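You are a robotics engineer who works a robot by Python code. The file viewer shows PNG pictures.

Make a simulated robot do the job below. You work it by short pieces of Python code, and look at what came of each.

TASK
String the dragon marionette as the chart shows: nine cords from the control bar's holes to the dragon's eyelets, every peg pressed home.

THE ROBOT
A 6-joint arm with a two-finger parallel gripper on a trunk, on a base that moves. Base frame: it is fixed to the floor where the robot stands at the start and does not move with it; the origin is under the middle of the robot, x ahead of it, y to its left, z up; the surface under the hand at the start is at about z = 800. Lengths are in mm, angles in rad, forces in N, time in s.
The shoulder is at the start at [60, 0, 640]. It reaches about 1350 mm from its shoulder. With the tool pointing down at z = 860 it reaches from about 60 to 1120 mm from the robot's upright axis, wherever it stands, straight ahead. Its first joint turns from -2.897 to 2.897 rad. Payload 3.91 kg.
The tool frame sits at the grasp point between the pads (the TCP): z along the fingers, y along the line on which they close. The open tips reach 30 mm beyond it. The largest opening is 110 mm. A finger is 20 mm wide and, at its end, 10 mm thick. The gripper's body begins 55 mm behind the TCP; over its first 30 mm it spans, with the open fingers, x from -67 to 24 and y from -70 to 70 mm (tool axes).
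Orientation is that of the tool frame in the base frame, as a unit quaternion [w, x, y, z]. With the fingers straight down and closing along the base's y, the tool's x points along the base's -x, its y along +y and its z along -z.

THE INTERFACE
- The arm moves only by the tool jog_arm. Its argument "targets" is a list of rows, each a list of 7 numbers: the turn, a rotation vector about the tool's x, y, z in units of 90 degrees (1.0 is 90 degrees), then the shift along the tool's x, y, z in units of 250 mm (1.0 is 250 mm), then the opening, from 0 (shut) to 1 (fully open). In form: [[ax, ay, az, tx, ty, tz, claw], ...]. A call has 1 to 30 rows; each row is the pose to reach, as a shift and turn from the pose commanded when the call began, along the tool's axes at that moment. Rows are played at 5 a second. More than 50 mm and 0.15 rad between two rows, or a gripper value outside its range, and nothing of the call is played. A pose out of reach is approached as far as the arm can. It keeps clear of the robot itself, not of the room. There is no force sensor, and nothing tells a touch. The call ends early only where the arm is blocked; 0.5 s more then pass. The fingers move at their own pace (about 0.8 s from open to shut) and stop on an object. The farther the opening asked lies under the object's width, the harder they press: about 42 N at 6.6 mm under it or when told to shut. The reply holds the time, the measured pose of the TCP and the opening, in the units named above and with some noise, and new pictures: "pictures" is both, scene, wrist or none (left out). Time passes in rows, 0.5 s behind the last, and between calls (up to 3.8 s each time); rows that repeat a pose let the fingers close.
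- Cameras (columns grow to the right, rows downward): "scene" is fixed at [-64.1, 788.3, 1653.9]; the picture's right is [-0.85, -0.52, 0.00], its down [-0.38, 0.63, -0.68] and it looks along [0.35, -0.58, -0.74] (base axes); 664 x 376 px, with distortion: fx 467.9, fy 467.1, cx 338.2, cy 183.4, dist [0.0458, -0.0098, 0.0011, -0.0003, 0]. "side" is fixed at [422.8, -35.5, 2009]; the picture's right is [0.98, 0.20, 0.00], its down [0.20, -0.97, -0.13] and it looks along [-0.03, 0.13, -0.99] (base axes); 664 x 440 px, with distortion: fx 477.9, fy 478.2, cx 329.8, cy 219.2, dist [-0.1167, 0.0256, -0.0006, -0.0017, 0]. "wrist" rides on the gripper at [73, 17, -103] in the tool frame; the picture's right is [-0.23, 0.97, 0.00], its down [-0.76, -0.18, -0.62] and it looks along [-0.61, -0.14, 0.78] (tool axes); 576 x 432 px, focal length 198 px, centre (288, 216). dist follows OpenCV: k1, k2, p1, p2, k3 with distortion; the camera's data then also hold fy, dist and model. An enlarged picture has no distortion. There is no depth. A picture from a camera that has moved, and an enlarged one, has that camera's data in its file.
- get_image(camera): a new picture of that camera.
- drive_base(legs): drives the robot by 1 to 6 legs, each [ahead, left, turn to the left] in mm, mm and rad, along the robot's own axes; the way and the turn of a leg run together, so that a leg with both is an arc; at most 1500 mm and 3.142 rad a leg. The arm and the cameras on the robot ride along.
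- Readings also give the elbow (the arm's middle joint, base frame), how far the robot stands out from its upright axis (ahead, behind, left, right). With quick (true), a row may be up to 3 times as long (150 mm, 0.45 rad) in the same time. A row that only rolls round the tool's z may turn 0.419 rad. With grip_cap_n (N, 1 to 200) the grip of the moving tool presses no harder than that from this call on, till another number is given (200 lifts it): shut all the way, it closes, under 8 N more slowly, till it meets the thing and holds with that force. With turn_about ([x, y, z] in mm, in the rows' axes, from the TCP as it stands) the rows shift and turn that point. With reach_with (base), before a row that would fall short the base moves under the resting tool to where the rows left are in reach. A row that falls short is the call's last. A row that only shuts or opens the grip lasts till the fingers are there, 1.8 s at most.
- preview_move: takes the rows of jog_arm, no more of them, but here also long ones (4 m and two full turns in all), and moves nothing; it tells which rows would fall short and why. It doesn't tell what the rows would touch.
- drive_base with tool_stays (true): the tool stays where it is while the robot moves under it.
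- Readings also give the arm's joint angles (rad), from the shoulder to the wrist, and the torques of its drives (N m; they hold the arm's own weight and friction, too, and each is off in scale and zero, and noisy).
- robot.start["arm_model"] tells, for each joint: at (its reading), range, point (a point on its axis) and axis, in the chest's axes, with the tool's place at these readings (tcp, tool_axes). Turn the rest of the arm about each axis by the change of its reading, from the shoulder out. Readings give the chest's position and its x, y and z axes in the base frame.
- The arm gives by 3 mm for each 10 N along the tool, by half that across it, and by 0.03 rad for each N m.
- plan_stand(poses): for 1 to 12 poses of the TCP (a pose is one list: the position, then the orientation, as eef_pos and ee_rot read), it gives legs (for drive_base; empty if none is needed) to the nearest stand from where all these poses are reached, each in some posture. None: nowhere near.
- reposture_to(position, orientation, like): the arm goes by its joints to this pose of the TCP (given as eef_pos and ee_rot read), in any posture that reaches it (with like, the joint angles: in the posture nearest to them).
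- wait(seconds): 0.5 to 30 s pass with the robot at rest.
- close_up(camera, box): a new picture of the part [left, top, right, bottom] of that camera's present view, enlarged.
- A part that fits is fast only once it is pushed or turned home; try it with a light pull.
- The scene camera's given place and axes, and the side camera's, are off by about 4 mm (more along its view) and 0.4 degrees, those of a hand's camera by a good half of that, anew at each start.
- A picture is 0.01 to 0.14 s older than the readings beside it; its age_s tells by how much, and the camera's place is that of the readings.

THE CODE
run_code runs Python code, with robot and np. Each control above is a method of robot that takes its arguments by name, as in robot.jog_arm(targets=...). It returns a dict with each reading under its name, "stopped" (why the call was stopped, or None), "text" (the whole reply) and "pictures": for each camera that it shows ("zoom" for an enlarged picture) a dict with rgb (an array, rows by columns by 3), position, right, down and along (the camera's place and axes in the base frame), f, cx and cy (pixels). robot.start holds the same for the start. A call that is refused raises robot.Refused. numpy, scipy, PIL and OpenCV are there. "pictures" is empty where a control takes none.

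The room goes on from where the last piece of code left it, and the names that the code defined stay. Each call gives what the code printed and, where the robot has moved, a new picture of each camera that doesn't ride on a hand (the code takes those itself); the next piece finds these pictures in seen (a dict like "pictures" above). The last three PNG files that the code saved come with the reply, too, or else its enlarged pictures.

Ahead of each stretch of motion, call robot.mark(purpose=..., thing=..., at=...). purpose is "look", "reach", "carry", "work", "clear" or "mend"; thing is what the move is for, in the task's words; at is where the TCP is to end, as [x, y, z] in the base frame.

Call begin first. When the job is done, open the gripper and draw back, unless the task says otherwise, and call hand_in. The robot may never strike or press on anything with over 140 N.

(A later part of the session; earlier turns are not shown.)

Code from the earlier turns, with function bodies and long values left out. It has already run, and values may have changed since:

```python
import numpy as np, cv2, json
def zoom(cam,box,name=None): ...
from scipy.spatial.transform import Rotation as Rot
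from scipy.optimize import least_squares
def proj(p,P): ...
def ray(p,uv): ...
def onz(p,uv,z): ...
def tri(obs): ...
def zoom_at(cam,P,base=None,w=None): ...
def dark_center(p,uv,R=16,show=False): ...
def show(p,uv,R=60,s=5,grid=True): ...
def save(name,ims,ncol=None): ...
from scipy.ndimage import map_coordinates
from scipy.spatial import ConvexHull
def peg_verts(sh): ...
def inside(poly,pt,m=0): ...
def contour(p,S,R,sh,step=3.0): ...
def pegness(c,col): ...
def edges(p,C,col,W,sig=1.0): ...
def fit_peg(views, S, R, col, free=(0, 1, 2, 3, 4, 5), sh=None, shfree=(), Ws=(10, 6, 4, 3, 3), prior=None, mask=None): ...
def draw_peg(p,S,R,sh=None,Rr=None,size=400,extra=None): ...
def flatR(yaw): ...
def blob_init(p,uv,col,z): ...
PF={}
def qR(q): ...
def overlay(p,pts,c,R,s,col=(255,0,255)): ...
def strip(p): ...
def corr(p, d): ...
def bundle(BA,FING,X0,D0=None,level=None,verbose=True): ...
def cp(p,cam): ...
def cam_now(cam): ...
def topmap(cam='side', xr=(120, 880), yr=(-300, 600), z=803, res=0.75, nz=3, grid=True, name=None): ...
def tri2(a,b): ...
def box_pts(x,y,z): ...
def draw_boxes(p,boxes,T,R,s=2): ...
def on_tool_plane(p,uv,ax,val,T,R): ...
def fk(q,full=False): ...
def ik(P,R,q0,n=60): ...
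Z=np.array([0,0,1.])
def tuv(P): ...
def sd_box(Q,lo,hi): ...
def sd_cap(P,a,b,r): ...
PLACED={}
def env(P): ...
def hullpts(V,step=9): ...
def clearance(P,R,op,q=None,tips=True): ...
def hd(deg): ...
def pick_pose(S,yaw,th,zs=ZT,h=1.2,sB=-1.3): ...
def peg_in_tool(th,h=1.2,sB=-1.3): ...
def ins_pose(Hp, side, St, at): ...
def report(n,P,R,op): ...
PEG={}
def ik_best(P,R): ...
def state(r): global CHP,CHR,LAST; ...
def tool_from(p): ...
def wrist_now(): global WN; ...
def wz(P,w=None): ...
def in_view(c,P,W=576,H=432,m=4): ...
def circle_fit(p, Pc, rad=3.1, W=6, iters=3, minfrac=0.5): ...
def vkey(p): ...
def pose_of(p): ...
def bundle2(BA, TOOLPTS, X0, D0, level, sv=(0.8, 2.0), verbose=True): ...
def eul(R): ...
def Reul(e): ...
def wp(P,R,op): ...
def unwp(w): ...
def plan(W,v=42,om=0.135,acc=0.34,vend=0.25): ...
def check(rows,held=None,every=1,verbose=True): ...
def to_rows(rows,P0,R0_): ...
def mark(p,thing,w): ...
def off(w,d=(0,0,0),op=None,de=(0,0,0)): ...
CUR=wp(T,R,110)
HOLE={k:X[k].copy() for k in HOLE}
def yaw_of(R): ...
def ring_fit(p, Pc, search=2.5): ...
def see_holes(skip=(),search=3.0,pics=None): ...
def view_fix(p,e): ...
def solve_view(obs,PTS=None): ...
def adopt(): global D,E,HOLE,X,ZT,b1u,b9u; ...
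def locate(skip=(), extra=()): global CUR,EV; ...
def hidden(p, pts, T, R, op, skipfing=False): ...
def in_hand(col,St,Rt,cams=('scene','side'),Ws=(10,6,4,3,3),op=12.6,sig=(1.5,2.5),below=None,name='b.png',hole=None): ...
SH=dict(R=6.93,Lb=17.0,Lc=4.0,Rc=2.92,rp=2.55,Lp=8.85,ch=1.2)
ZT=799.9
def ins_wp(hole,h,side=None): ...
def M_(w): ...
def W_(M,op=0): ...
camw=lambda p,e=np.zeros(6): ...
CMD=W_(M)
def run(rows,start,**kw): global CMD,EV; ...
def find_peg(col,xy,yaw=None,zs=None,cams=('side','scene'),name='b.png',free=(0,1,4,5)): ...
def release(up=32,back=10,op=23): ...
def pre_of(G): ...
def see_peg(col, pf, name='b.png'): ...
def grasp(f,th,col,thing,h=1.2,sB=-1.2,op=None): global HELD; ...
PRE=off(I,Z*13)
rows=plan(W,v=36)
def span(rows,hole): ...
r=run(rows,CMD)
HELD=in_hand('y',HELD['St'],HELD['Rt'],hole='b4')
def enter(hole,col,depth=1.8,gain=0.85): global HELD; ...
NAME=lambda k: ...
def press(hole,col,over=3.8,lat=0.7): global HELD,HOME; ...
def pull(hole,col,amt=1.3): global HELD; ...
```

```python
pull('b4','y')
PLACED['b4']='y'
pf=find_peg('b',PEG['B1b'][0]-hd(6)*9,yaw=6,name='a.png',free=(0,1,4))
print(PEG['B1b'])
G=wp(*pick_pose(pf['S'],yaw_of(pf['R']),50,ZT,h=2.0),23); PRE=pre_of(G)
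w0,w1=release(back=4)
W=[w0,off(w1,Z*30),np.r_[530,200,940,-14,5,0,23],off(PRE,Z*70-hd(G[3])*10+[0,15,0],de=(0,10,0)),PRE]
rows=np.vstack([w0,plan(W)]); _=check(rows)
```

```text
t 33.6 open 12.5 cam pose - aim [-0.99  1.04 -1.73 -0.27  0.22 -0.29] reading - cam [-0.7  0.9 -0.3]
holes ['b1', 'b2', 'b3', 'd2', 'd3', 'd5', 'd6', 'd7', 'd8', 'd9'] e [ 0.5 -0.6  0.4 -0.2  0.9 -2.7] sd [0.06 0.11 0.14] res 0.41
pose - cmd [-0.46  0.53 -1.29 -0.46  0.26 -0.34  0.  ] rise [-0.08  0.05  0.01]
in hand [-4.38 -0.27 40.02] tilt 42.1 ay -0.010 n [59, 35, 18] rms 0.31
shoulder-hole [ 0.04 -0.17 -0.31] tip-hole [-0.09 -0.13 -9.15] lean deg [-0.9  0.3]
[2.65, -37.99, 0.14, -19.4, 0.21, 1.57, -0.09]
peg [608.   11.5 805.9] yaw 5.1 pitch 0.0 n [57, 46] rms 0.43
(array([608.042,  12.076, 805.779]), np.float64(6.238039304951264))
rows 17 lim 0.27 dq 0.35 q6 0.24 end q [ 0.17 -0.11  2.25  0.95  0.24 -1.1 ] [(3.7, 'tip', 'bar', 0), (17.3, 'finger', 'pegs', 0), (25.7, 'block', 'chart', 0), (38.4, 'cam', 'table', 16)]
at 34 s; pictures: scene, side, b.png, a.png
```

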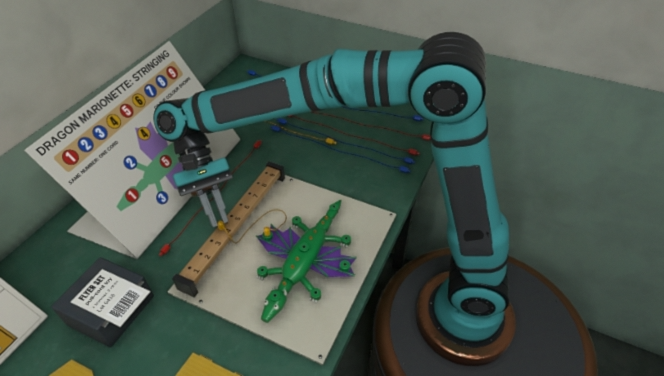

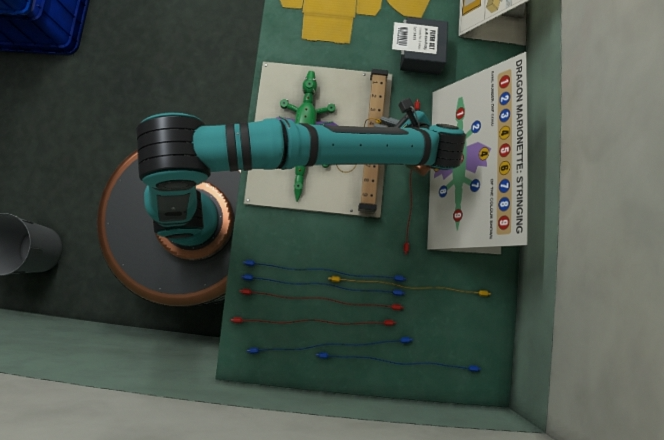

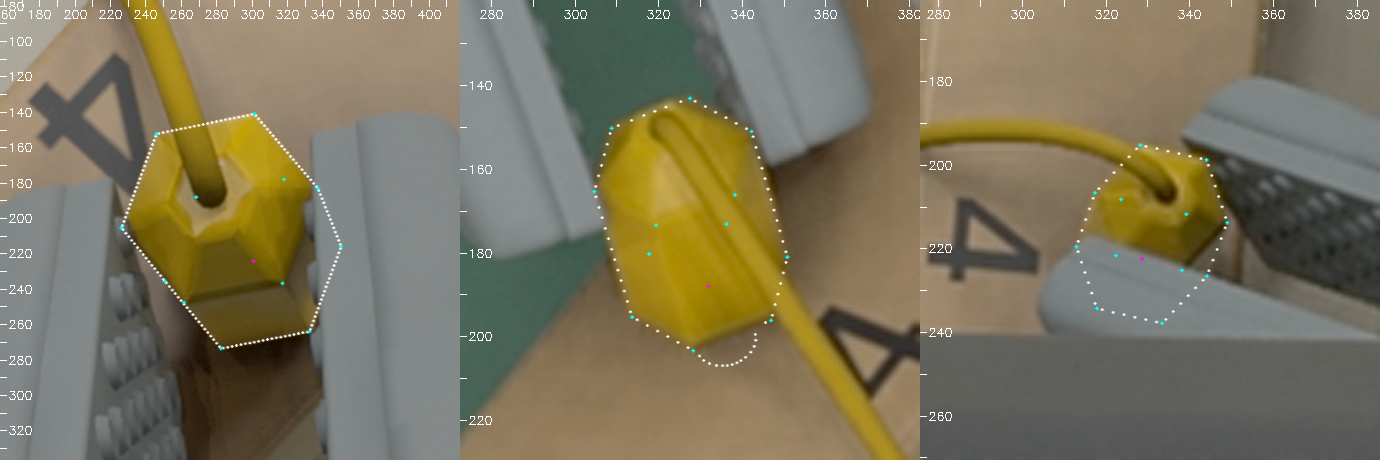

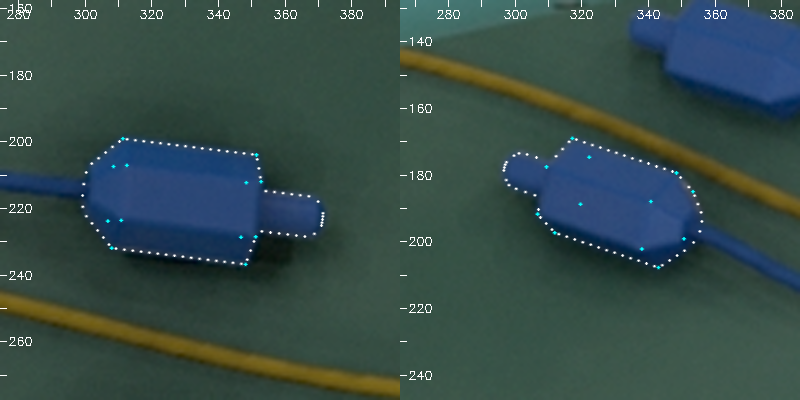

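```python
LYING=[k for k in PF if not k.startswith('Y1')]
def locate_low(target_col,pf,others=None,name='b.png',use=True):
    # hand pose near the table: readings, command and the pegs in view together
    global EV,CUR
    T,R=tool_from(WN); e0=np.zeros(6)
    Pc,Rc=unwp(off(CMD,[-0.5,0.3,0.8]))
    e0[:3]=((np.array(LAST['eef_pos'])-T)+(Pc-T))/3; e0[3:]=Rot.from_matrix(Rc@R.T).as_rotvec()*1e3*0.3
    obs=[];pts={}; c=cp(view_fix(WN,e0),'wrist'); body=proj(c,T+box_pts((-24,24),(-60,60),(-85,-55))@R.T); body=body[ConvexHull(body).vertices]
    cand=[('t',target_col,pf['S'],pf['R'])]+[(k,k[0].lower(),PEG[k][0],flatR(np.radians(PEG[k][1]))) for k in (LYING if others is None else others) if np.linalg.norm(PEG[k][0]-pf['S'])>5]
    for k,col,S,Rp in cand:
        C=S-Rp[:,2]*8
        if k!='t' and (not in_view(c,C,m=20) or inside(body,proj(c,C),8) or np.linalg.norm(C-c['position'])>300 or hidden(c,S+peg_verts(SH)[:18]@Rp.T,T,R,CUR[6]).any()): continue
        z=wz(C); pc=cp(view_fix(z,e0),'wrist')
        try: f=fit_peg([pc],S,Rp,col,free=(0,1,2),Ws=(18,10,6,4,3),prior=lambda S2,R2:(S2-S)/0.7,sh=SH)
        except Exception as ex: continue
        if k=='t': ft=f; pt=pc
        if k=='t' or (f['rms']<0.9 and f['n']>45 and np.linalg.norm(f['S']-S)<3.5):
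            obs.append((z,k,proj(pc,f['S']-f['R'][:,2]*8))); pts[k]=C
    def res(e): return np.concatenate([(e-e0)/np.array([.55,.55,.55,2,2,2])]+[(proj(cp(view_fix(z,e),'wrist'),pts[k])-uv)/(0.8 if k=='t' else 1.6) for z,k,uv in obs])
    s=least_squares(res,e0,loss='soft_l1',f_scale=1.5); EV=s.x
    T,R=tool_from(view_fix(WN,EV)); CUR=wp(T,R,CUR[6])
    pc=cp(view_fix(obs[0][0],EV),'wrist'); S=pf['S']
    f=fit_peg([pc],S,pf['R'],target_col,free=(0,1,2,4,5),Ws=(8,5,3),prior=lambda S2,R2:np.r_[(S2-S)/0.25,((yaw_of(R2)-yaw_of(pf['R'])+180)%360-180)*2],sh=SH)
    print('used',[o[1] for o in obs],'e0',np.round(e0[:3],1),'e',np.round(EV,1),'res',np.round(s.fun[6:],1)); print('seen - map',np.round(f['S']-S,2),'yaw %.1f'%yaw_of(f['R']),'n',f['n'],'rms %.2f'%f['rms'],'pose - cmd',np.round(CUR-CMD,1))
    if name: save(name,[draw_peg(pc,f['S'],f['R'],Rr=160,size=500),cv2.resize(WN['rgb'],(667,500),interpolation=cv2.INTER_CUBIC)])
    return f
def known(k): S=PEG[k][0].copy(); S[2]=ZT+6; return dict(S=S,R=flatR(np.radians(PEG[k][1])))
pf=known('B1b')
mark('reach','peg of the blue cord for number 2',PRE)
r=run(rows,CMD)
f=locate_low('b',pf)
```

```text
t 38.6 open 23.5 cam pose - aim [-0.44  0.43  1.33  0.34  0.02 -0.1 ] reading - cam [-0.7 -0.8 -0.8]
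used ['t', 'B2b', 'R1b', 'R2b', 'R3b'] e0 [-0.2 -0.3 -0.4] e [-0.1 -0.8  0.1  0.3 -0.2 -3. ] res [ 1.2  1.6 -0.8 -0.4 -0.4 -0.2 -0.3 -0.4 -1.  -0.9]
seen - map [ 0.79 -0.37 -0.27] yaw 5.1 n 91 rms 0.66 pose - cmd [-0.6 -0.4  1.5  0.1  0.  -0.1  0. ]
at 39 s; pictures: scene, side, b.png
```

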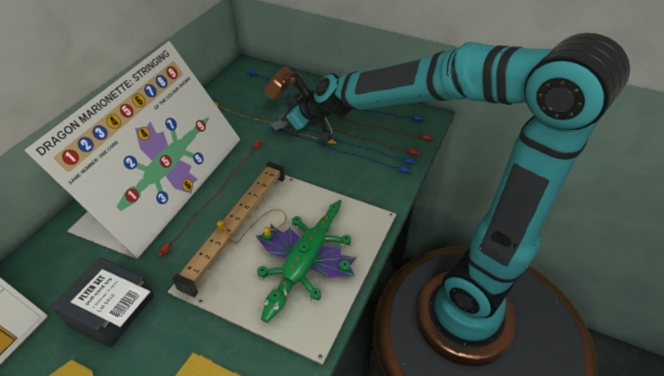

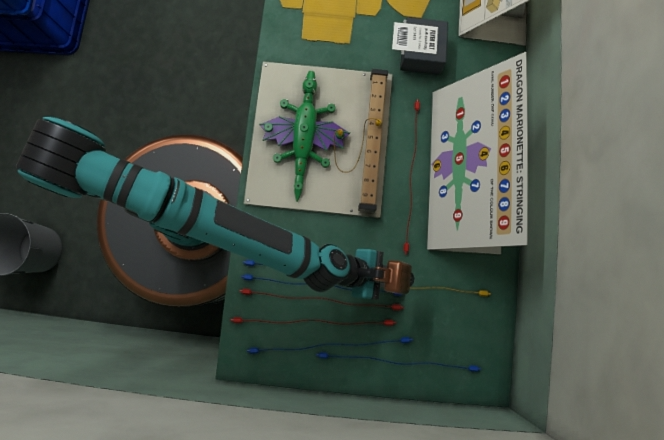

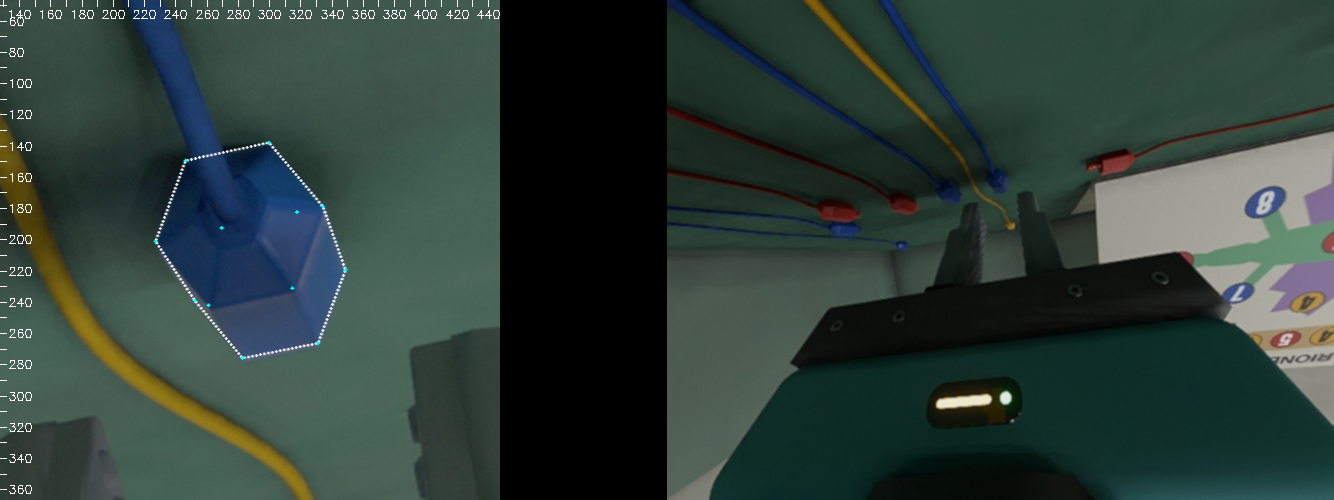

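```python
def pegness(c,col):
    c=c.astype(float); r,g,b=c[...,0],c[...,1],c[...,2]; s=r+g+b+25
    if col=='r': return (r-1.45*np.maximum(g,b))/s*3.0
    if col=='y': return (np.minimum(r,g*1.25)-2.0*b)/s*2.6-np.clip((g-r)/s,0,1)*6
    if col=='b': return ((b-g)-2.0*np.maximum(r-g,0))/s*3.2-0.06
_edges0=edges
def edges(p,C,col,W,sig=1.0):
    if W>4: return _edges0(p,C,col,W)
    im=p.get('_f')
    if im is None: im=p['_f']=cv2.GaussianBlur(p['rgb'].astype(np.float32),(0,0),0.7)
    ts=np.arange(-W-3,W+3.01,0.5); X_=C[:,5:6]+C[:,3:4]*ts; Y_=C[:,6:7]+C[:,4:5]*ts
    prof=np.stack([map_coordinates(im[...,k],[Y_,X_],order=1,mode='nearest') for k in range(3)],-1); pg=pegness(prof,col)
    gm=np.linalg.norm(prof[:,7:-3]-prof[:,3:-7],axis=2); dp=pg[:,:-10]-pg[:,10:]; tt=ts[5:-5]; o=np.full(len(C),np.nan)
    for n in range(len(C)):
        if X_[n].min()<0 or Y_[n].min()<0 or X_[n].max()>im.shape[1]-1 or Y_[n].max()>im.shape[0]-1: continue
        g=gm[n]*(dp[n]>0.07)*(pg[n,10:]<0.3)*np.exp(-0.5*(tt/(W*1.1))**2); k=np.argmax(g)
        if g[k]<7 or k in(0,len(g)-1): continue
        lo,hi=max(k-3,0),min(k+4,len(g)); w_=np.clip(gm[n,lo:hi]-0.6*gm[n,k],0,None); o[n]=(tt[lo:hi]*w_).sum()/w_.sum()
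    return o
f=locate_low('b',pf,name='a.png')
r=grasp(dict(S=pf['S'],R=pf['R']),50,'b','peg of the blue cord for number 2',h=1.8,sB=-0.8)
```

```text
used ['t', 'B2b', 'R1b', 'R2b', 'B3b', 'R3b'] e0 [-0.2 -0.3 -0.4] e [-0.2 -0.8  0.1  0.4 -0.  -2.8] res [ 1.1  1.2 -0.8 -0.8 -0.3  0.1 -0.3 -0.1  0.  -0.4 -0.9 -0.6]
seen - map [-0.06 -0.28 -0.01] yaw 5.3 n 112 rms 0.70 pose - cmd [-0.6 -0.4  1.4  0.2  0.  -0.1  0. ]
t 40.2 open 12.8 cam pose - aim [-1.79  0.78  0.47  0.13  0.2  -0.13] reading - cam [ 0.4 -1.6  0.4]
in hand [-2.52 -0.2  38.14] tilt 40.4 ay -0.012 n [84] rms 0.13
planned [-2.   -0.   37.76]
at 40 s; pictures: scene, side, a.png, b.png
```

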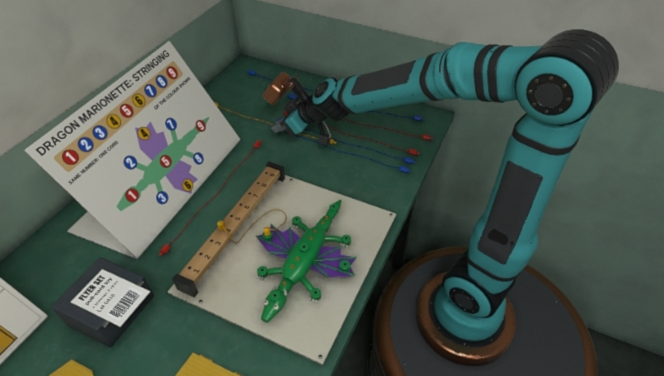

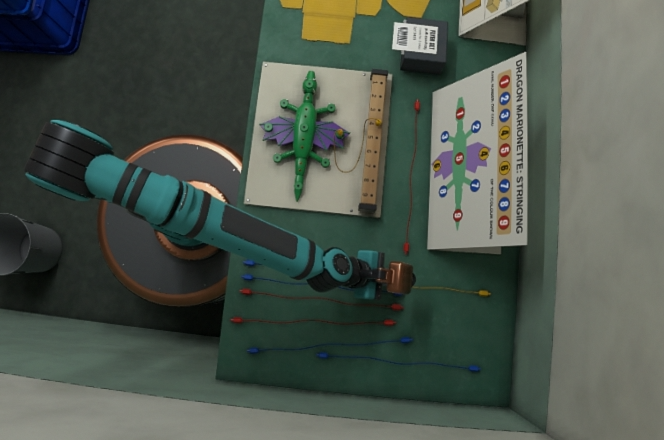

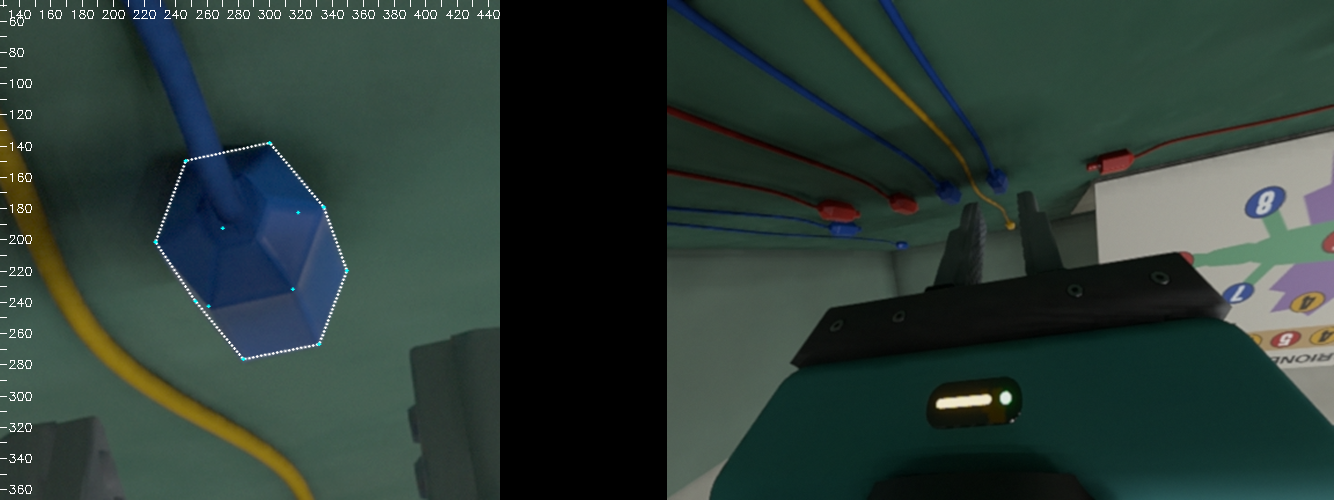

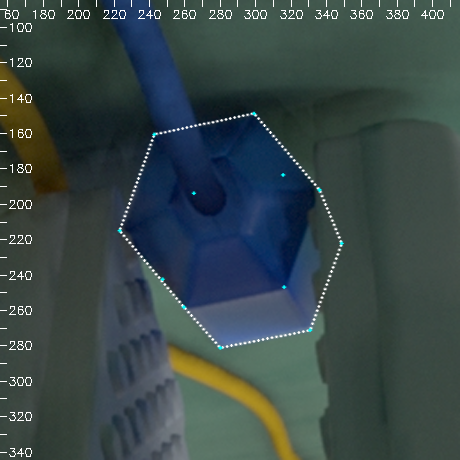

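```python
def ins_wp(hole,h,side=None):
    a=h['Rt'][:,2].copy(); S=h['St']-a*4; a[1]=0; a/=np.linalg.norm(a); S=S+a*4
    return wp(*ins_pose(HOLE[hole],CUR[3] if side is None else side,S,a),0)
def arrive(hole,col,rows,thing):
    global HELD
    mark('carry',thing,rows[-1]); r=run(rows,CMD)
    locate((hole,)); print('pose - cmd',np.round(CUR-CMD,2))
    HELD=in_hand(col,HELD['St'],HELD['Rt'],hole=hole,op=r['opening']+0.3); print(r['joint torques'])
    save('a.png',cv2.resize(WN['rgb'],None,fx=1.5,fy=1.5,interpolation=cv2.INTER_CUBIC))
BIAS=np.array([0.6,-0.3,-1.0])
I=ins_wp('d2',HELD,96); PRE=off(I,Z*13.5+BIAS); report('ins',*unwp(I),23)
W=[CMD,off(CMD,Z*70-hd(CMD[3])*35,de=(0,8,0)),np.r_[460,130,945,30,-8,0,0],np.r_[365,320,940,75,30,0,0],off(PRE,Z*60),PRE]
rows=plan(W,v=34); lim,_=check(rows)
if lim>0.05: arrive('d2','b',rows,'blue cord to eyelet 2')
```

```text
ins [-0.92  0.11  1.95 -0.46  1.63 -0.65] lim 0.37 [(4.9, 'tip', 'dragon'), (13.8, 'block', 'board'), (17.6, 'finger', 'dragon'), (38.7, 'body', 'dragon')]
rows 22 lim 0.25 dq 0.26 q6 0.26 end q [-0.92  0.1   1.93 -0.46  1.65 -0.66] [(10.4, 'tip', 'table', 0), (24.3, 'block', 'board', 21), (24.9, 'finger', 'table', 0), (33.8, 'cam', 'table', 0)]
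t 45.6 open 12.8 cam pose - aim [-0.55  2.69 -0.1   0.03 -0.18 -0.02] reading - cam [0.2 0.1 0.7]
holes ['b2', 'b3', 'b5', 'b6', 'b7', 'd3', 'd5', 'd6', 'd7'] e [ 0.   0.6  0.3 -0.6 -2.1 -2.3] sd [0.09 0.05 0.07] res 0.39
pose - cmd [-0.53  3.29  0.21 -0.2  -0.14 -0.17  0.  ]
in hand [-3.23 -0.19 39.09] tilt 40.5 ay -0.009 n [93, 6, 34] rms 0.58
shoulder-hole [ 0.12  2.93 11.52] tip-hole [0.22 2.97 2.67] lean deg [0.6 0.3]
[0.73, -29.83, -0.42, -17.97, -0.54, 0.96, -0.06]
at 46 s; pictures: scene, side, b.png, a.png
```

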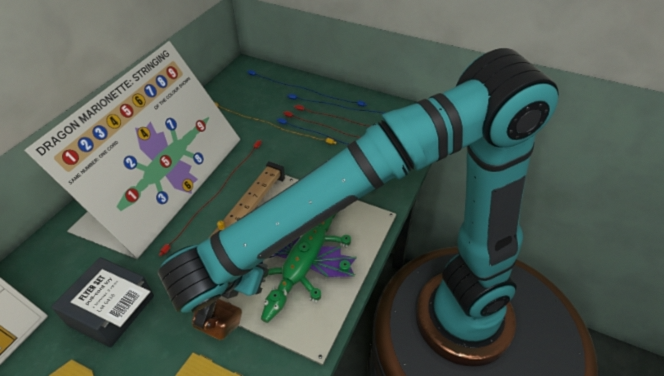

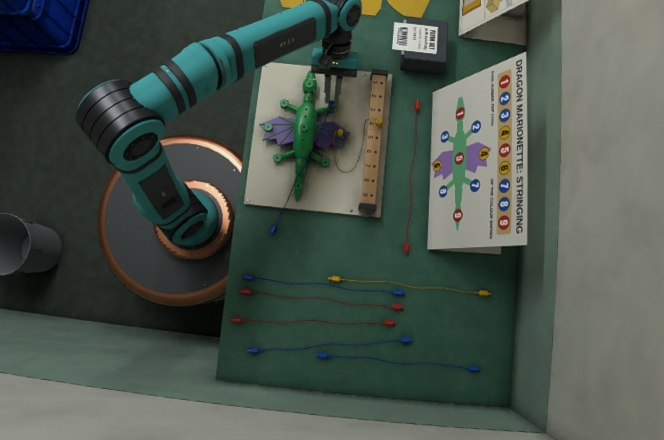

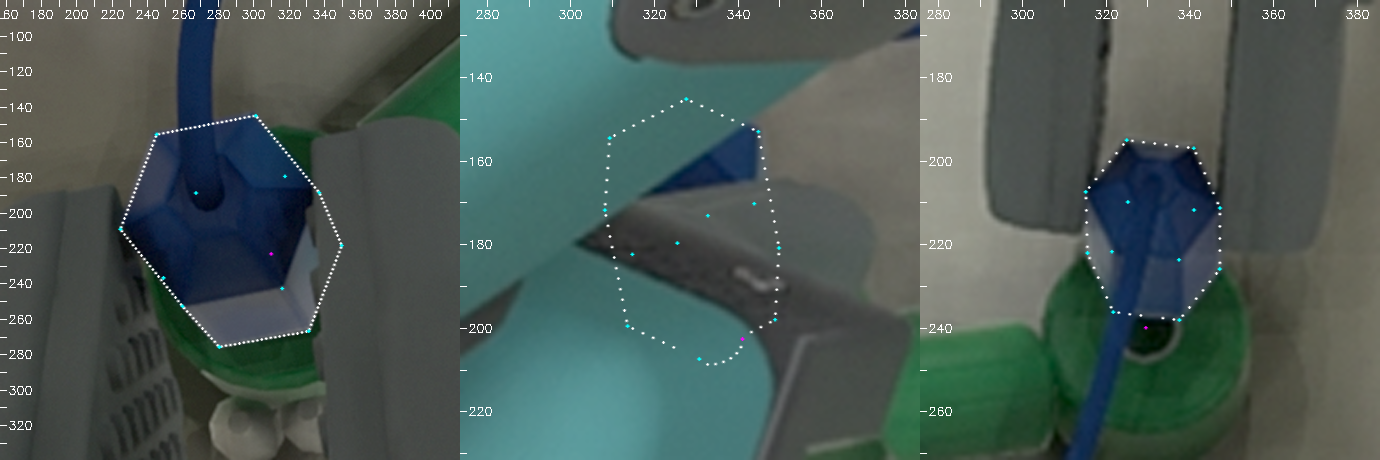

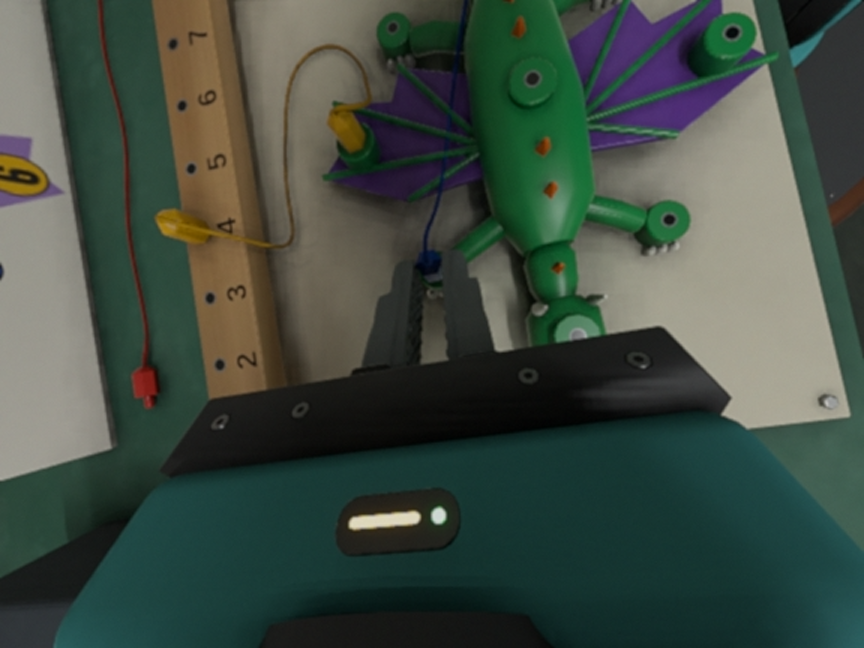

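```python
_hidden0=hidden
def hidden(p,pts,T,R,op):
    hid=_hidden0(p,pts,T,R,op)
    if np.linalg.norm(p['position']-T)>300:
        _,_,jp,_=fk(np.array(LAST['joint angles']),True); d=p['position']-pts; d/=np.linalg.norm(d,axis=1,keepdims=True)
        for a,b,rad in ((jp[3],jp[4],52),(jp[2],jp[3],62),(jp[1],jp[2],70),(jp[4],jp[4]+1,66)):
            for t in np.linspace(0,1,30):
                c=a*(1-t)+b*t; hid|=np.linalg.norm(np.cross(c-pts,d),axis=1)<rad
    return hid
HELD=in_hand('b',HELD['St'],HELD['Rt'],hole='d2',op=13.1,Ws=(6,4,3,2),name='a.png')
enter('d2','b',gain=0.8)
```

```text
in hand [-3.24 -0.23 39.11] tilt 40.5 ay -0.012 n [94, 0, 35] rms 0.55
shoulder-hole [ 0.17  2.92 11.5 ] tip-hole [0.29 2.97 2.65] lean deg [0.8 0.3]
t 46.5 open 12.8 cam pose - aim [-0.28 -1.82 -0.64  0.48  0.12  0.48] reading - cam [ 0.2 -0.3  1.7]
holes ['b2', 'b3', 'b5', 'b6', 'b7', 'd3', 'd5', 'd6', 'd7'] e [ 0.  -0.   1.3  0.3 -0.6 -0.3] sd [0.09 0.05 0.06] res 0.41
pose - cmd [-0.78  1.43  0.9   0.23 -0.03  0.27  0.  ] pose - aim [-0.26 -1.86  0.7   0.43  0.11  0.44  0.  ]
in hand [-3.94 -0.53 38.63] tilt 44.0 ay -0.035 n [97, 0, 36] rms 0.24
shoulder-hole [-0.01 -0.42  7.66] tip-hole [ 0.19  0.12 -1.17] lean deg [1.3 3.5]
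[0.39, -28.15, -0.15, -17.19, -0.26, 0.69, -0.1]
at 47 s; pictures: scene, side, a.png, b.png
```

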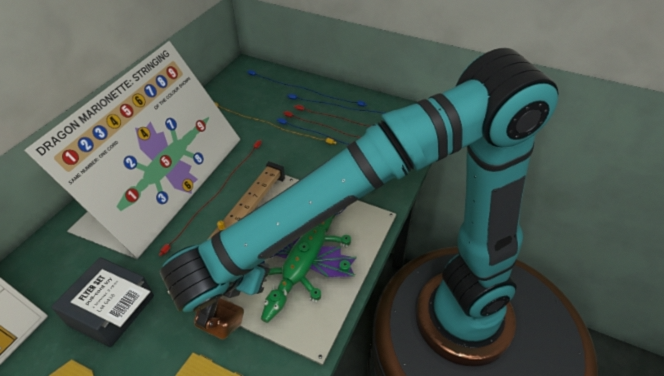

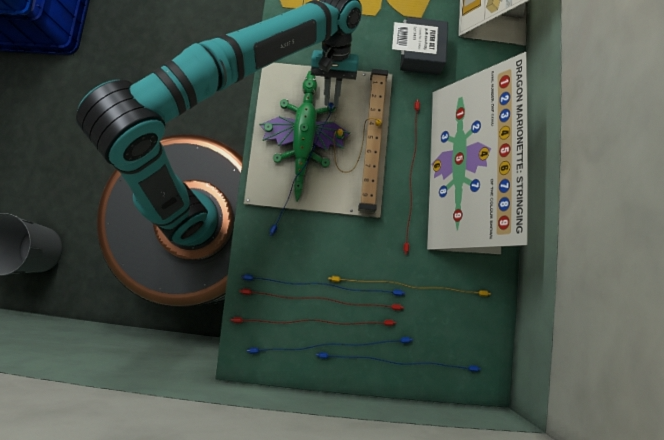

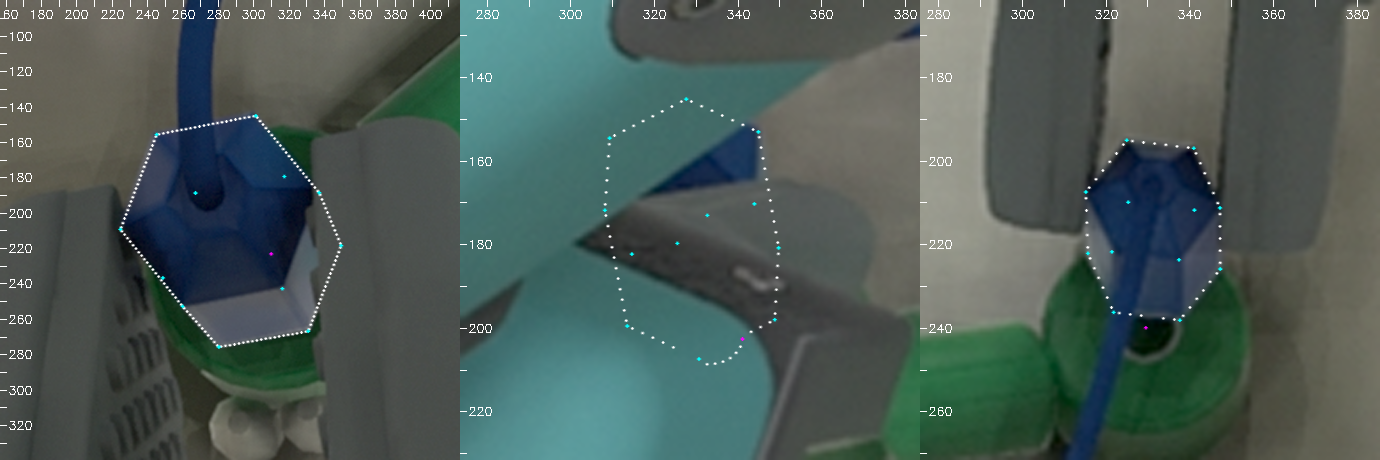

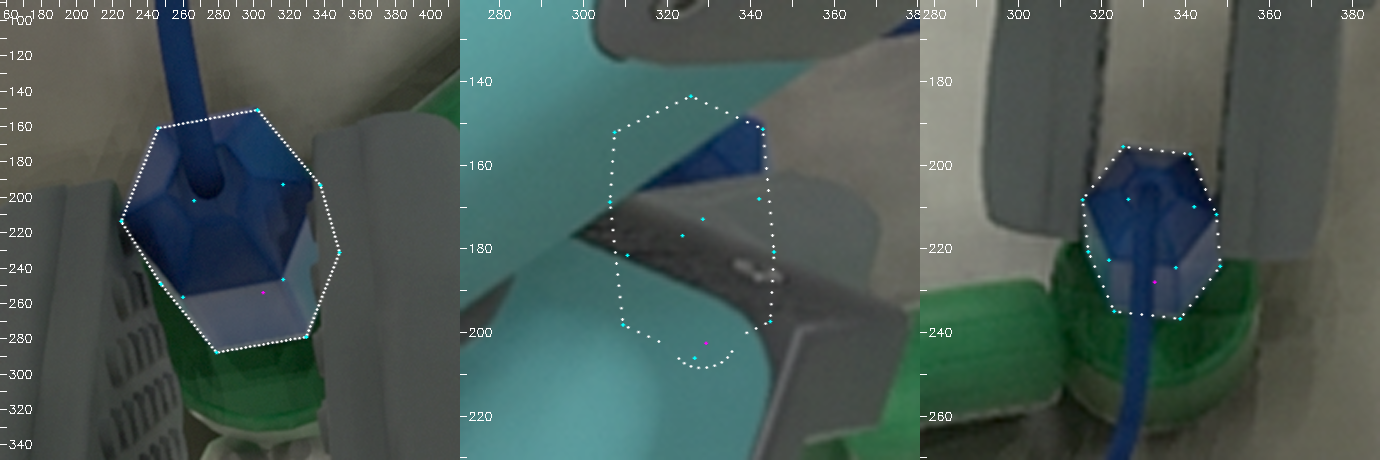

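```python
def press(hole,col,over=3.8,lat=0.9):
    global HELD,HOME
    d=HELD['S']-HOLE[hole]; g=d-HELD['R'][:,2]*12; c=-g*lat; c[2]=0; print('shift',np.round(c,2))
    pre=max((CUR-CMD)[2]-1.1,0); dz=d[2]+0.45+over-pre
    A=off(CMD,c-Z*dz); n=max(int(np.ceil(dz/3.6)),1); fr=[0.2,0.52,0.8,1.0] if n>=3 else [(i+1)/n for i in range(n)]
    rows=np.array([off(CMD,c-Z*dz*x) for x in fr])
    mark('work','press the peg home in '+NAME(hole),A); r=run(rows,CMD)
    locate((hole,)); print('pose - cmd',np.round(CUR-CMD,2))
    HELD=in_hand(col,HELD['St'],HELD['Rt'],hole=hole,Ws=(10,6,4,3,2),below=HOLE[hole][2],op=r['opening']+0.3); print(r['joint torques']); HOME=CUR.copy()
STEADY=np.array([-0.55,0.45,1.1])
def enter(hole,col,depth=1.8):
    global HELD
    I=ins_wp(hole,HELD); I[3]=CUR[3]; err=CUR-CMD
    # keep the peg on the hole after the change of heading
    P,R=unwp(I); I[:3]+=HOLE[hole]-(P+R@(HELD['St']+HELD['Rt'][:,2]*4)+Z*4)
    pe=STEADY+0.25*(err[:3]-STEADY)
    A=I.copy(); A[:3]+=Z*(SH['Lp']-depth)-pe; A[3:6]-=err[3:6]*0.5; A[6]=0
    A1=A.copy(); A1[2]=min(CMD[2]-0.5,A[2]+depth+1.2)
    mark('work','peg into '+NAME(hole),A); r=run(np.array([A1,A]),CMD)
    locate((hole,)); print('pose - cmd',np.round(CUR-CMD,2),'expected',np.round(pe,2))
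    HELD=in_hand(col,HELD['St'],HELD['Rt'],hole=hole,Ws=(6,4,3,2),below=HOLE[hole][2],op=r['opening']+0.3); print(r['joint torques'])
press('d2','b')
```

```text
shift [0.26 1.04 0.  ]
t 47.5 open 12.8 cam pose - aim [-1.43  0.84  4.85  0.31  0.44  0.32] reading - cam [-0.  -0.9 -0.8]
holes ['b2', 'b3', 'b5', 'b6', 'b7', 'd3', 'd5', 'd6', 'd7'] e [ 0.5 -0.1 -0.2  0.8 -1.7 -2. ] sd [0.08 0.04 0.06] res 0.42
pose - cmd [-0.98  0.76  4.62  0.11  0.4   0.19  0.  ]
in hand [-4.22 -0.09 37.51] tilt 48.2 ay -0.000 n [56, 0, 20] rms 0.35
shoulder-hole [-0.46  0.81  0.11] tip-hole [-0.61  1.9  -8.67] lean deg [-1.   7.1]
[-1.8, -23.74, -0.68, -14.74, 0.95, -0.72, 0.02]
at 48 s; pictures: scene, side, b.png
```

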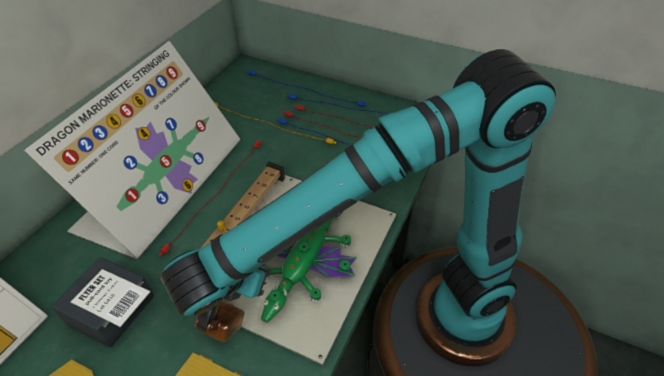

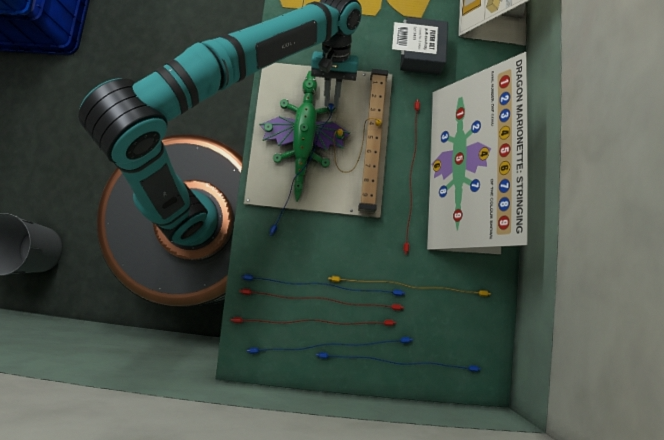

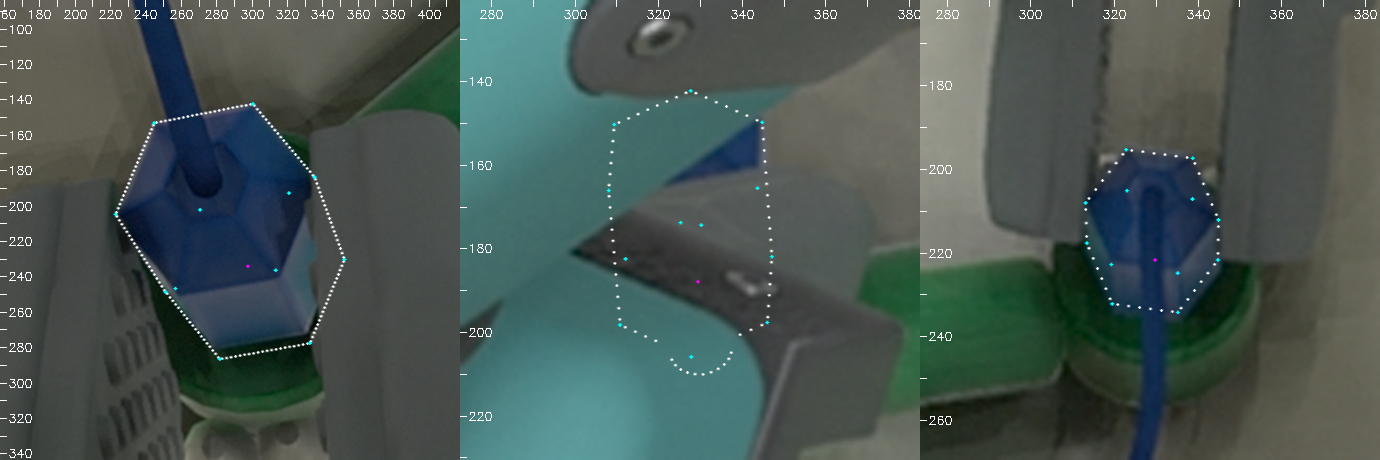

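```python
def upright(hole,dz=-0.3):
    T,R=tool_from(view_fix(WN,EV)); Rw=R@HELD['Rt']; a=Rw[:,2]; ax=np.cross(a,-Z); Rw=Rot.from_rotvec(ax).as_matrix()@Rw
    return R.T@(HOLE[hole]+Z*dz-T),R.T@Rw
HELD=in_hand('b',*upright('d2'),hole='d2',Ws=(4,3,3,2),below=HOLE['d2'][2],op=13.1)
```

```text
in hand [-3.38 -0.1  38.13] tilt 43.3 ay -0.001 n [73, 0, 20] rms 1.05
shoulder-hole [-0.34 -0.23  0.2 ] tip-hole [-0.42  0.12 -8.64] lean deg [-0.5  2.2]
at 48 s; pictures: b.png
```

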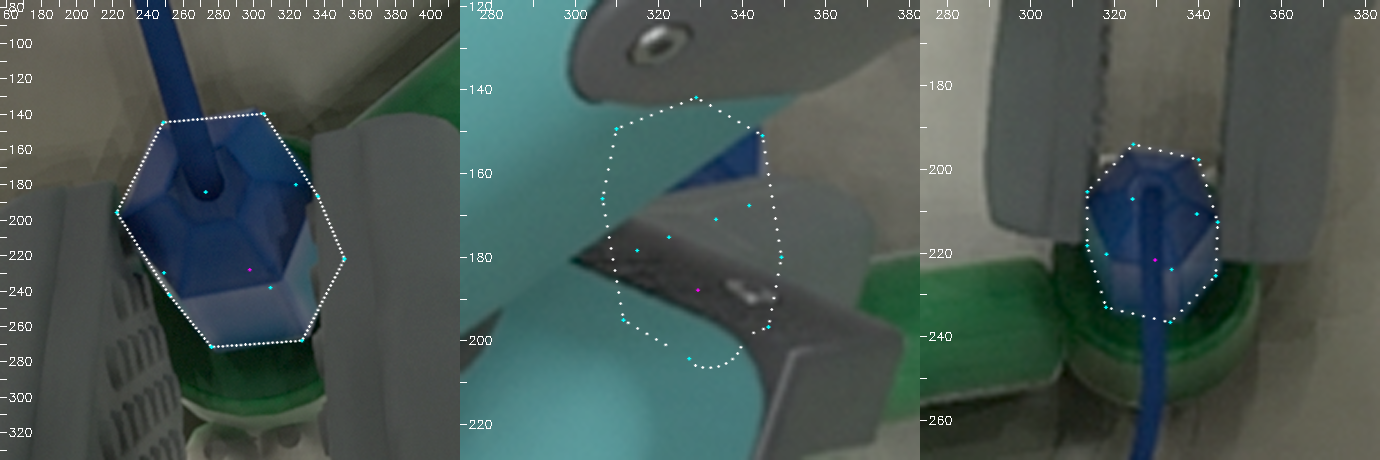

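```python
FACES=[(i,(i+1)%6,6+(i+1)%6,6+i) for i in range(6)]+[(6+i,6+(i+1)%6,12+(i+1)%6,12+i) for i in range(6)]+[tuple(range(6)),tuple(range(12,18))]
EDG={}
for n,F in enumerate(FACES):
    for i,j in zip(F,F[1:]+F[:1]): EDG.setdefault((min(i,j),max(i,j)),[]).append(n)
def vis_edges(p,S,R,step=3.0):
    V=peg_verts(SH); W=S+V@R.T; cen=W[:18].mean(0); uv=proj(p,W); cosv=[]
    for F in FACES:
        n=np.cross(W[F[1]]-W[F[0]],W[F[2]]-W[F[1]]); n/=np.linalg.norm(n); c=W[list(F)].mean(0); n*=np.sign(n@(c-cen)); d=p['position']-c; cosv.append(n@d/np.linalg.norm(d))
    out=[]
    for (i,j),(a,b) in EDG.items():
        if min(cosv[a],cosv[b])<0.12 or (i>=12 and j>=12): continue
        d=uv[j]-uv[i]; L=np.linalg.norm(d); k=int(L/step)
        for t in (np.arange(k)+0.5)/max(k,1):
            if min(t,1-t)*L>2: out.append((i,j,t,d[1]/L,-d[0]/L,*(uv[i]+t*d)))
    return np.array(out).reshape(-1,7)
def gimg(p,sg):
    key='_g%.1f'%sg
    if key not in p:
        im=cv2.GaussianBlur((np.sqrt(p['rgb'].astype(np.float32)/255)*255),(0,0),sg); gy,gx=np.gradient(im,axis=(0,1)); p[key]=(gx*sg,gy*sg)
        if '_p' not in p: p['_p']={}
    return p[key]
from scipy.optimize import minimize
def fit_direct(views,S,R,col,mask,prior,sgs=((3.0,1.6),(1.8,1.1),(1.1,0.8))):
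    V=peg_verts(SH); S=np.array(S); R=np.array(R); piv=np.array([0,0,-11.])
    for sg in sgs:
        data=[]
        for vi,p in enumerate(views):
            st=3.0 if vi==0 and p['f']<1500 else 1.6
            C1=contour(p,S,R,SH,st); C2=vis_edges(p,S,R,st); C=np.vstack([C1,C2]); sil=np.arange(len(C))<len(C1); ok=mask(p,C); C=C[ok]; sil=sil[ok]
            if len(C)<6: continue
            s_=sg[0] if p['f']<1500 else sg[1]; gx,gy=gimg(p,s_)
            kk=(col,s_)
            if kk not in p['_p']:
                pg=cv2.GaussianBlur(np.clip(pegness(cv2.GaussianBlur(p['rgb'],(0,0),0.8),col),-0.08,0.2).astype(np.float32),(0,0),s_); a,b=np.gradient(pg); p['_p'][kk]=(b*s_,a*s_)
            P=V[C[:,0].astype(int)]*(1-C[:,2:3])+V[C[:,1].astype(int)]*C[:,2:3]
            data.append((p,P-piv,C[:,3:5],sil,np.dstack([gx,gy,*p['_p'][kk]]).astype(np.float32)))
        Cc=S+R@piv
        def un(x): R2=R@Rot.from_rotvec(x[3:]*0.1).as_matrix(); return Cc+x[:3]-R2@piv,R2
        def cost(x):
            S2,R2=un(x); c=0
            for p,P,n,sil,G_ in data:
                q=proj(p,Cc+x[:3]+P@R2.T); x0=np.clip(np.floor(q).astype(int),0,[G_.shape[1]-2,G_.shape[0]-2]); fr=q-x0; a,b=x0[:,0],x0[:,1]
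                g=(G_[b,a]*(1-fr[:,:1])+G_[b,a+1]*fr[:,:1])*(1-fr[:,1:])+(G_[b+1,a]*(1-fr[:,:1])+G_[b+1,a+1]*fr[:,:1])*fr[:,1:]
                gn=np.linalg.norm(g[:,0:3]*n[:,:1]+g[:,3:6]*n[:,1:],axis=1); pn=-(g[:,6]*n[:,0]+g[:,7]*n[:,1])
                c-=(np.log1p(gn/4)*np.where(sil,1,0.8)+sil*pn*7).sum()
            return c+0.35*(prior(S2,R2)**2).sum()
        s=minimize(cost,np.zeros(6),method='Powell',options=dict(xtol=0.02,ftol=1e-5,direc=np.eye(6)*0.15,maxfev=900),bounds=[(-2.5,2.5)]*3+[(-0.8,0.8)]*3) if False else minimize(cost,np.zeros(6),method='L-BFGS-B',options=dict(eps=0.02,maxiter=40),bounds=[(-2.5,2.5)]*3+[(-0.8,0.8)]*3)
        S,R=un(s.x)
    n=[len(d[1]) for d in data]
    return dict(S=S,R=R,score=-s.fun/max(sum(n),1),cost=s.fun,ns=n)
def in_hand(col,St,Rt,cams=('scene','side'),Ws=None,op=12.8,sig=(1.5,2.5),below=None,name='b.png',hole=None):
    T,R=tool_from(view_fix(WN,EV)); S0=T+R@St
    views=[cp(view_fix(wz(S0-R@Rt[:,2]*8),EV),'wrist')]+[cp(zoom_at(c,S0,cam_now(c)),c) for c in cams]
    V=peg_verts(SH)
    def mask(p,C):
        P=S0+(V[C[:,0].astype(int)]*(1-C[:,2:3])+V[C[:,1].astype(int)]*C[:,2:3])@(R@Rt).T
        n3=C[:,3:4]*p['right']+C[:,4:5]*p['down']
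        ok=~hidden(p,P-n3*0.3,T,R,op+0.8)
        if below is not None: ok&=P[:,2]>below-1.0
        if below is not None: ok&=(C[:,0]<18)|(P[:,2]>below+0.5)
        return ok
    def prior(S2,R2):
        s=R.T@(S2-T); a=R.T@R2[:,2]; c=s-a*13; x=R.T@R2[:,0]
        return np.r_[c[1]/0.2,a[1]/0.008,(s-St)@Rt[:,2]/sig[0],np.cross(a,Rt[:,2])[1]/np.radians(sig[1]),(x@Rt[:,1])/0.03]
    starts=[(S0,R@Rt)]
    try: f=fit_peg(views,S0,R@Rt,col,Ws=(10,6,4),prior=prior,mask=mask,sh=SH); starts.append((f['S'],f['R']))
    except Exception as ex: pass
    if hole and below is not None:
        Rw=R@Rt; Rw=Rot.from_rotvec(np.cross(Rw[:,2],-Z)).as_matrix()@Rw; starts.append((np.r_[HOLE[hole][:2],max(S0[2],HOLE[hole][2]-0.4)],Rw))
    fs=[fit_direct(views,S_,R_,col,mask,prior) for S_,R_ in starts]; f=min(fs,key=lambda f:-f['score'])
    f['St']=R.T@(f['S']-T); f['Rt']=R.T@f['R']; f['tilt']=np.degrees(np.arctan2(-f['Rt'][0,2],f['Rt'][2,2])); f['views']=views
    a=f['R'][:,2]; f['tip']=f['S']+a*SH['Lp']
    print('in hand',np.round(f['St'],2),'along %.2f'%(f['St']@a_(f)),'tilt %.1f'%f['tilt'],'ay %.3f'%f['Rt'][1,2],'n',f['ns'],'scores',[round(g['score'],2) for g in fs],'spread %.2f'%max(np.linalg.norm(g['S']-f['S']) for g in fs))
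    if hole: print('shoulder-hole',np.round(f['S']-HOLE[hole],2),'tip-hole',np.round(f['tip']-HOLE[hole],2),'lean deg',np.round(np.degrees(a[:2]),1))
    if name: save(name,[draw_peg(p,f['S'],f['R'],Rr=110 if i==0 else 45,size=440,extra=HOLE[hole] if hole else None) for i,p in enumerate(views)])
    return f
a_=lambda f:f['Rt'][:,2]
def strip(p): return {a:b for a,b in p.items() if a!='rgb' and not a.startswith('_')}
import time; t0=time.time()
a=np.array([-np.sin(np.radians(42)),0,np.cos(np.radians(42))]); Rt=np.c_[[0,-1,0],np.cross(a,[0,-1,0]),a]
HELD=in_hand('b',np.array([-3.4,-0.1,38.8]),Rt,hole='d2',below=HOLE['d2'][2],op=13.1); print(time.time()-t0)
```

```text
in hand [-3.66 -0.42 38.29] along 29.98 tilt 44.2 ay -0.026 n [202, 106] scores [np.float64(1.48), np.float64(1.48), np.float64(1.48)] spread 0.04
shoulder-hole [-0.05 -0.09 -0.1 ] tip-hole [ 0.09  0.42 -8.94] lean deg [0.9 3.3]
8.919769525527954
at 48 s; pictures: b.png
```

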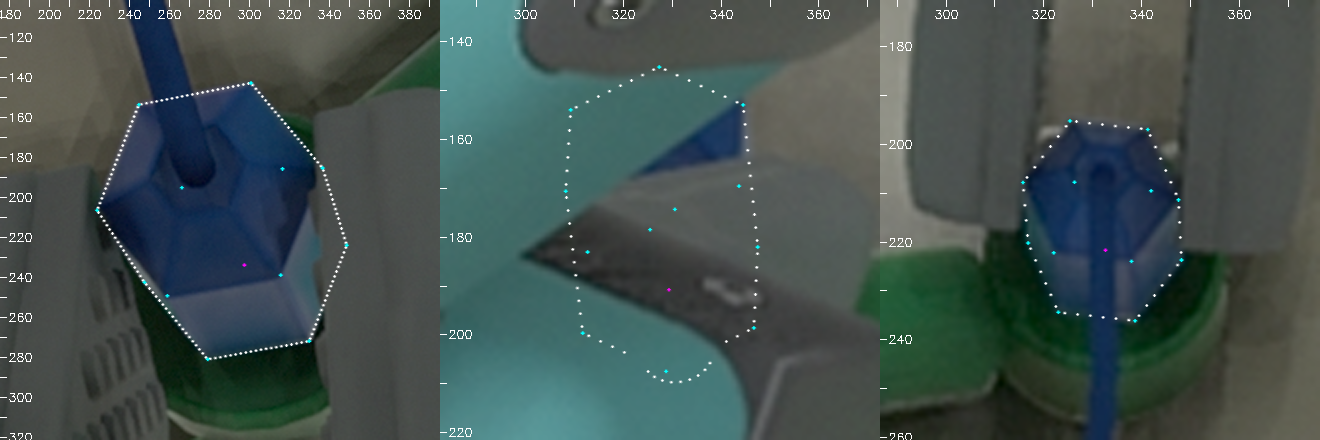

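```python
A=off(CMD,[0.25,1.0,-0.7]); mark('work','press the peg home in eyelet 2',A); r=run(np.array([A]),CMD)
locate(('d2',)); print('pose - cmd',np.round(CUR-CMD,2))
HELD=in_hand('b',HELD['St'],HELD['Rt'],hole='d2',below=HOLE['d2'][2],op=13.1,name='a.png'); HOME=CUR.copy(); print(r['joint torques'])
pull('d2','b')
```

```text
t 47.9 open 12.8 cam pose - aim [-0.95 -0.34  6.28  0.09  0.67 -0.09] reading - cam [-0.7 -0.4 -1.6]
holes ['b2', 'b3', 'b5', 'b6', 'b7', 'd3', 'd5', 'd6', 'd7'] e [-0.2  0.3 -1.1 -0.5  0.4 -3. ] sd [0.08 0.04 0.06] res 0.47
pose - cmd [-1.21 -0.05  5.22 -0.05  0.69 -0.06  0.  ]
in hand [-3.55 -0.39 38.39] along 30.20 tilt 43.7 ay -0.021 n [203, 106] scores [np.float64(1.47), np.float64(1.47), np.float64(1.47)] spread 0.02
shoulder-hole [-0.02 -0.07 -0.21] tip-hole [ 0.11  0.31 -9.05] lean deg [0.9 2.5]
[-0.7, -21.43, -0.2, -13.11, 1.13, -1.43, -0.06]
t 48.6 open 12.8 cam pose - aim [-1.71 -0.48 -2.06  0.03  0.01  0.  ] reading - cam [ 0.1 -0.2  0.2]
holes ['b2', 'b3', 'b5', 'b6', 'b7', 'd3', 'd5', 'd6', 'd7'] e [ 0.6  0.7  0.7 -0.7 -0.2 -1.1] sd [0.08 0.04 0.06] res 0.45
pose - cmd [-1.13  0.18 -1.37 -0.04  0.05 -0.01  0.  ] rise [ 0.08  0.23 -0.07]
in hand [-3.34 -0.34 38.47] along 30.52 tilt 42.7 ay -0.020 n [204, 106] scores [np.float64(1.46), np.float64(1.46), np.float64(1.46)] spread 0.07
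shoulder-hole [ 0.02 -0.01 -0.2 ] tip-hole [ 0.14  0.32 -9.04] lean deg [0.8 2.1]
[-0.71, -30.44, -1.0, -18.85, -0.42, 1.52, -0.05]
at 49 s; pictures: scene, side, a.png, b.png
```

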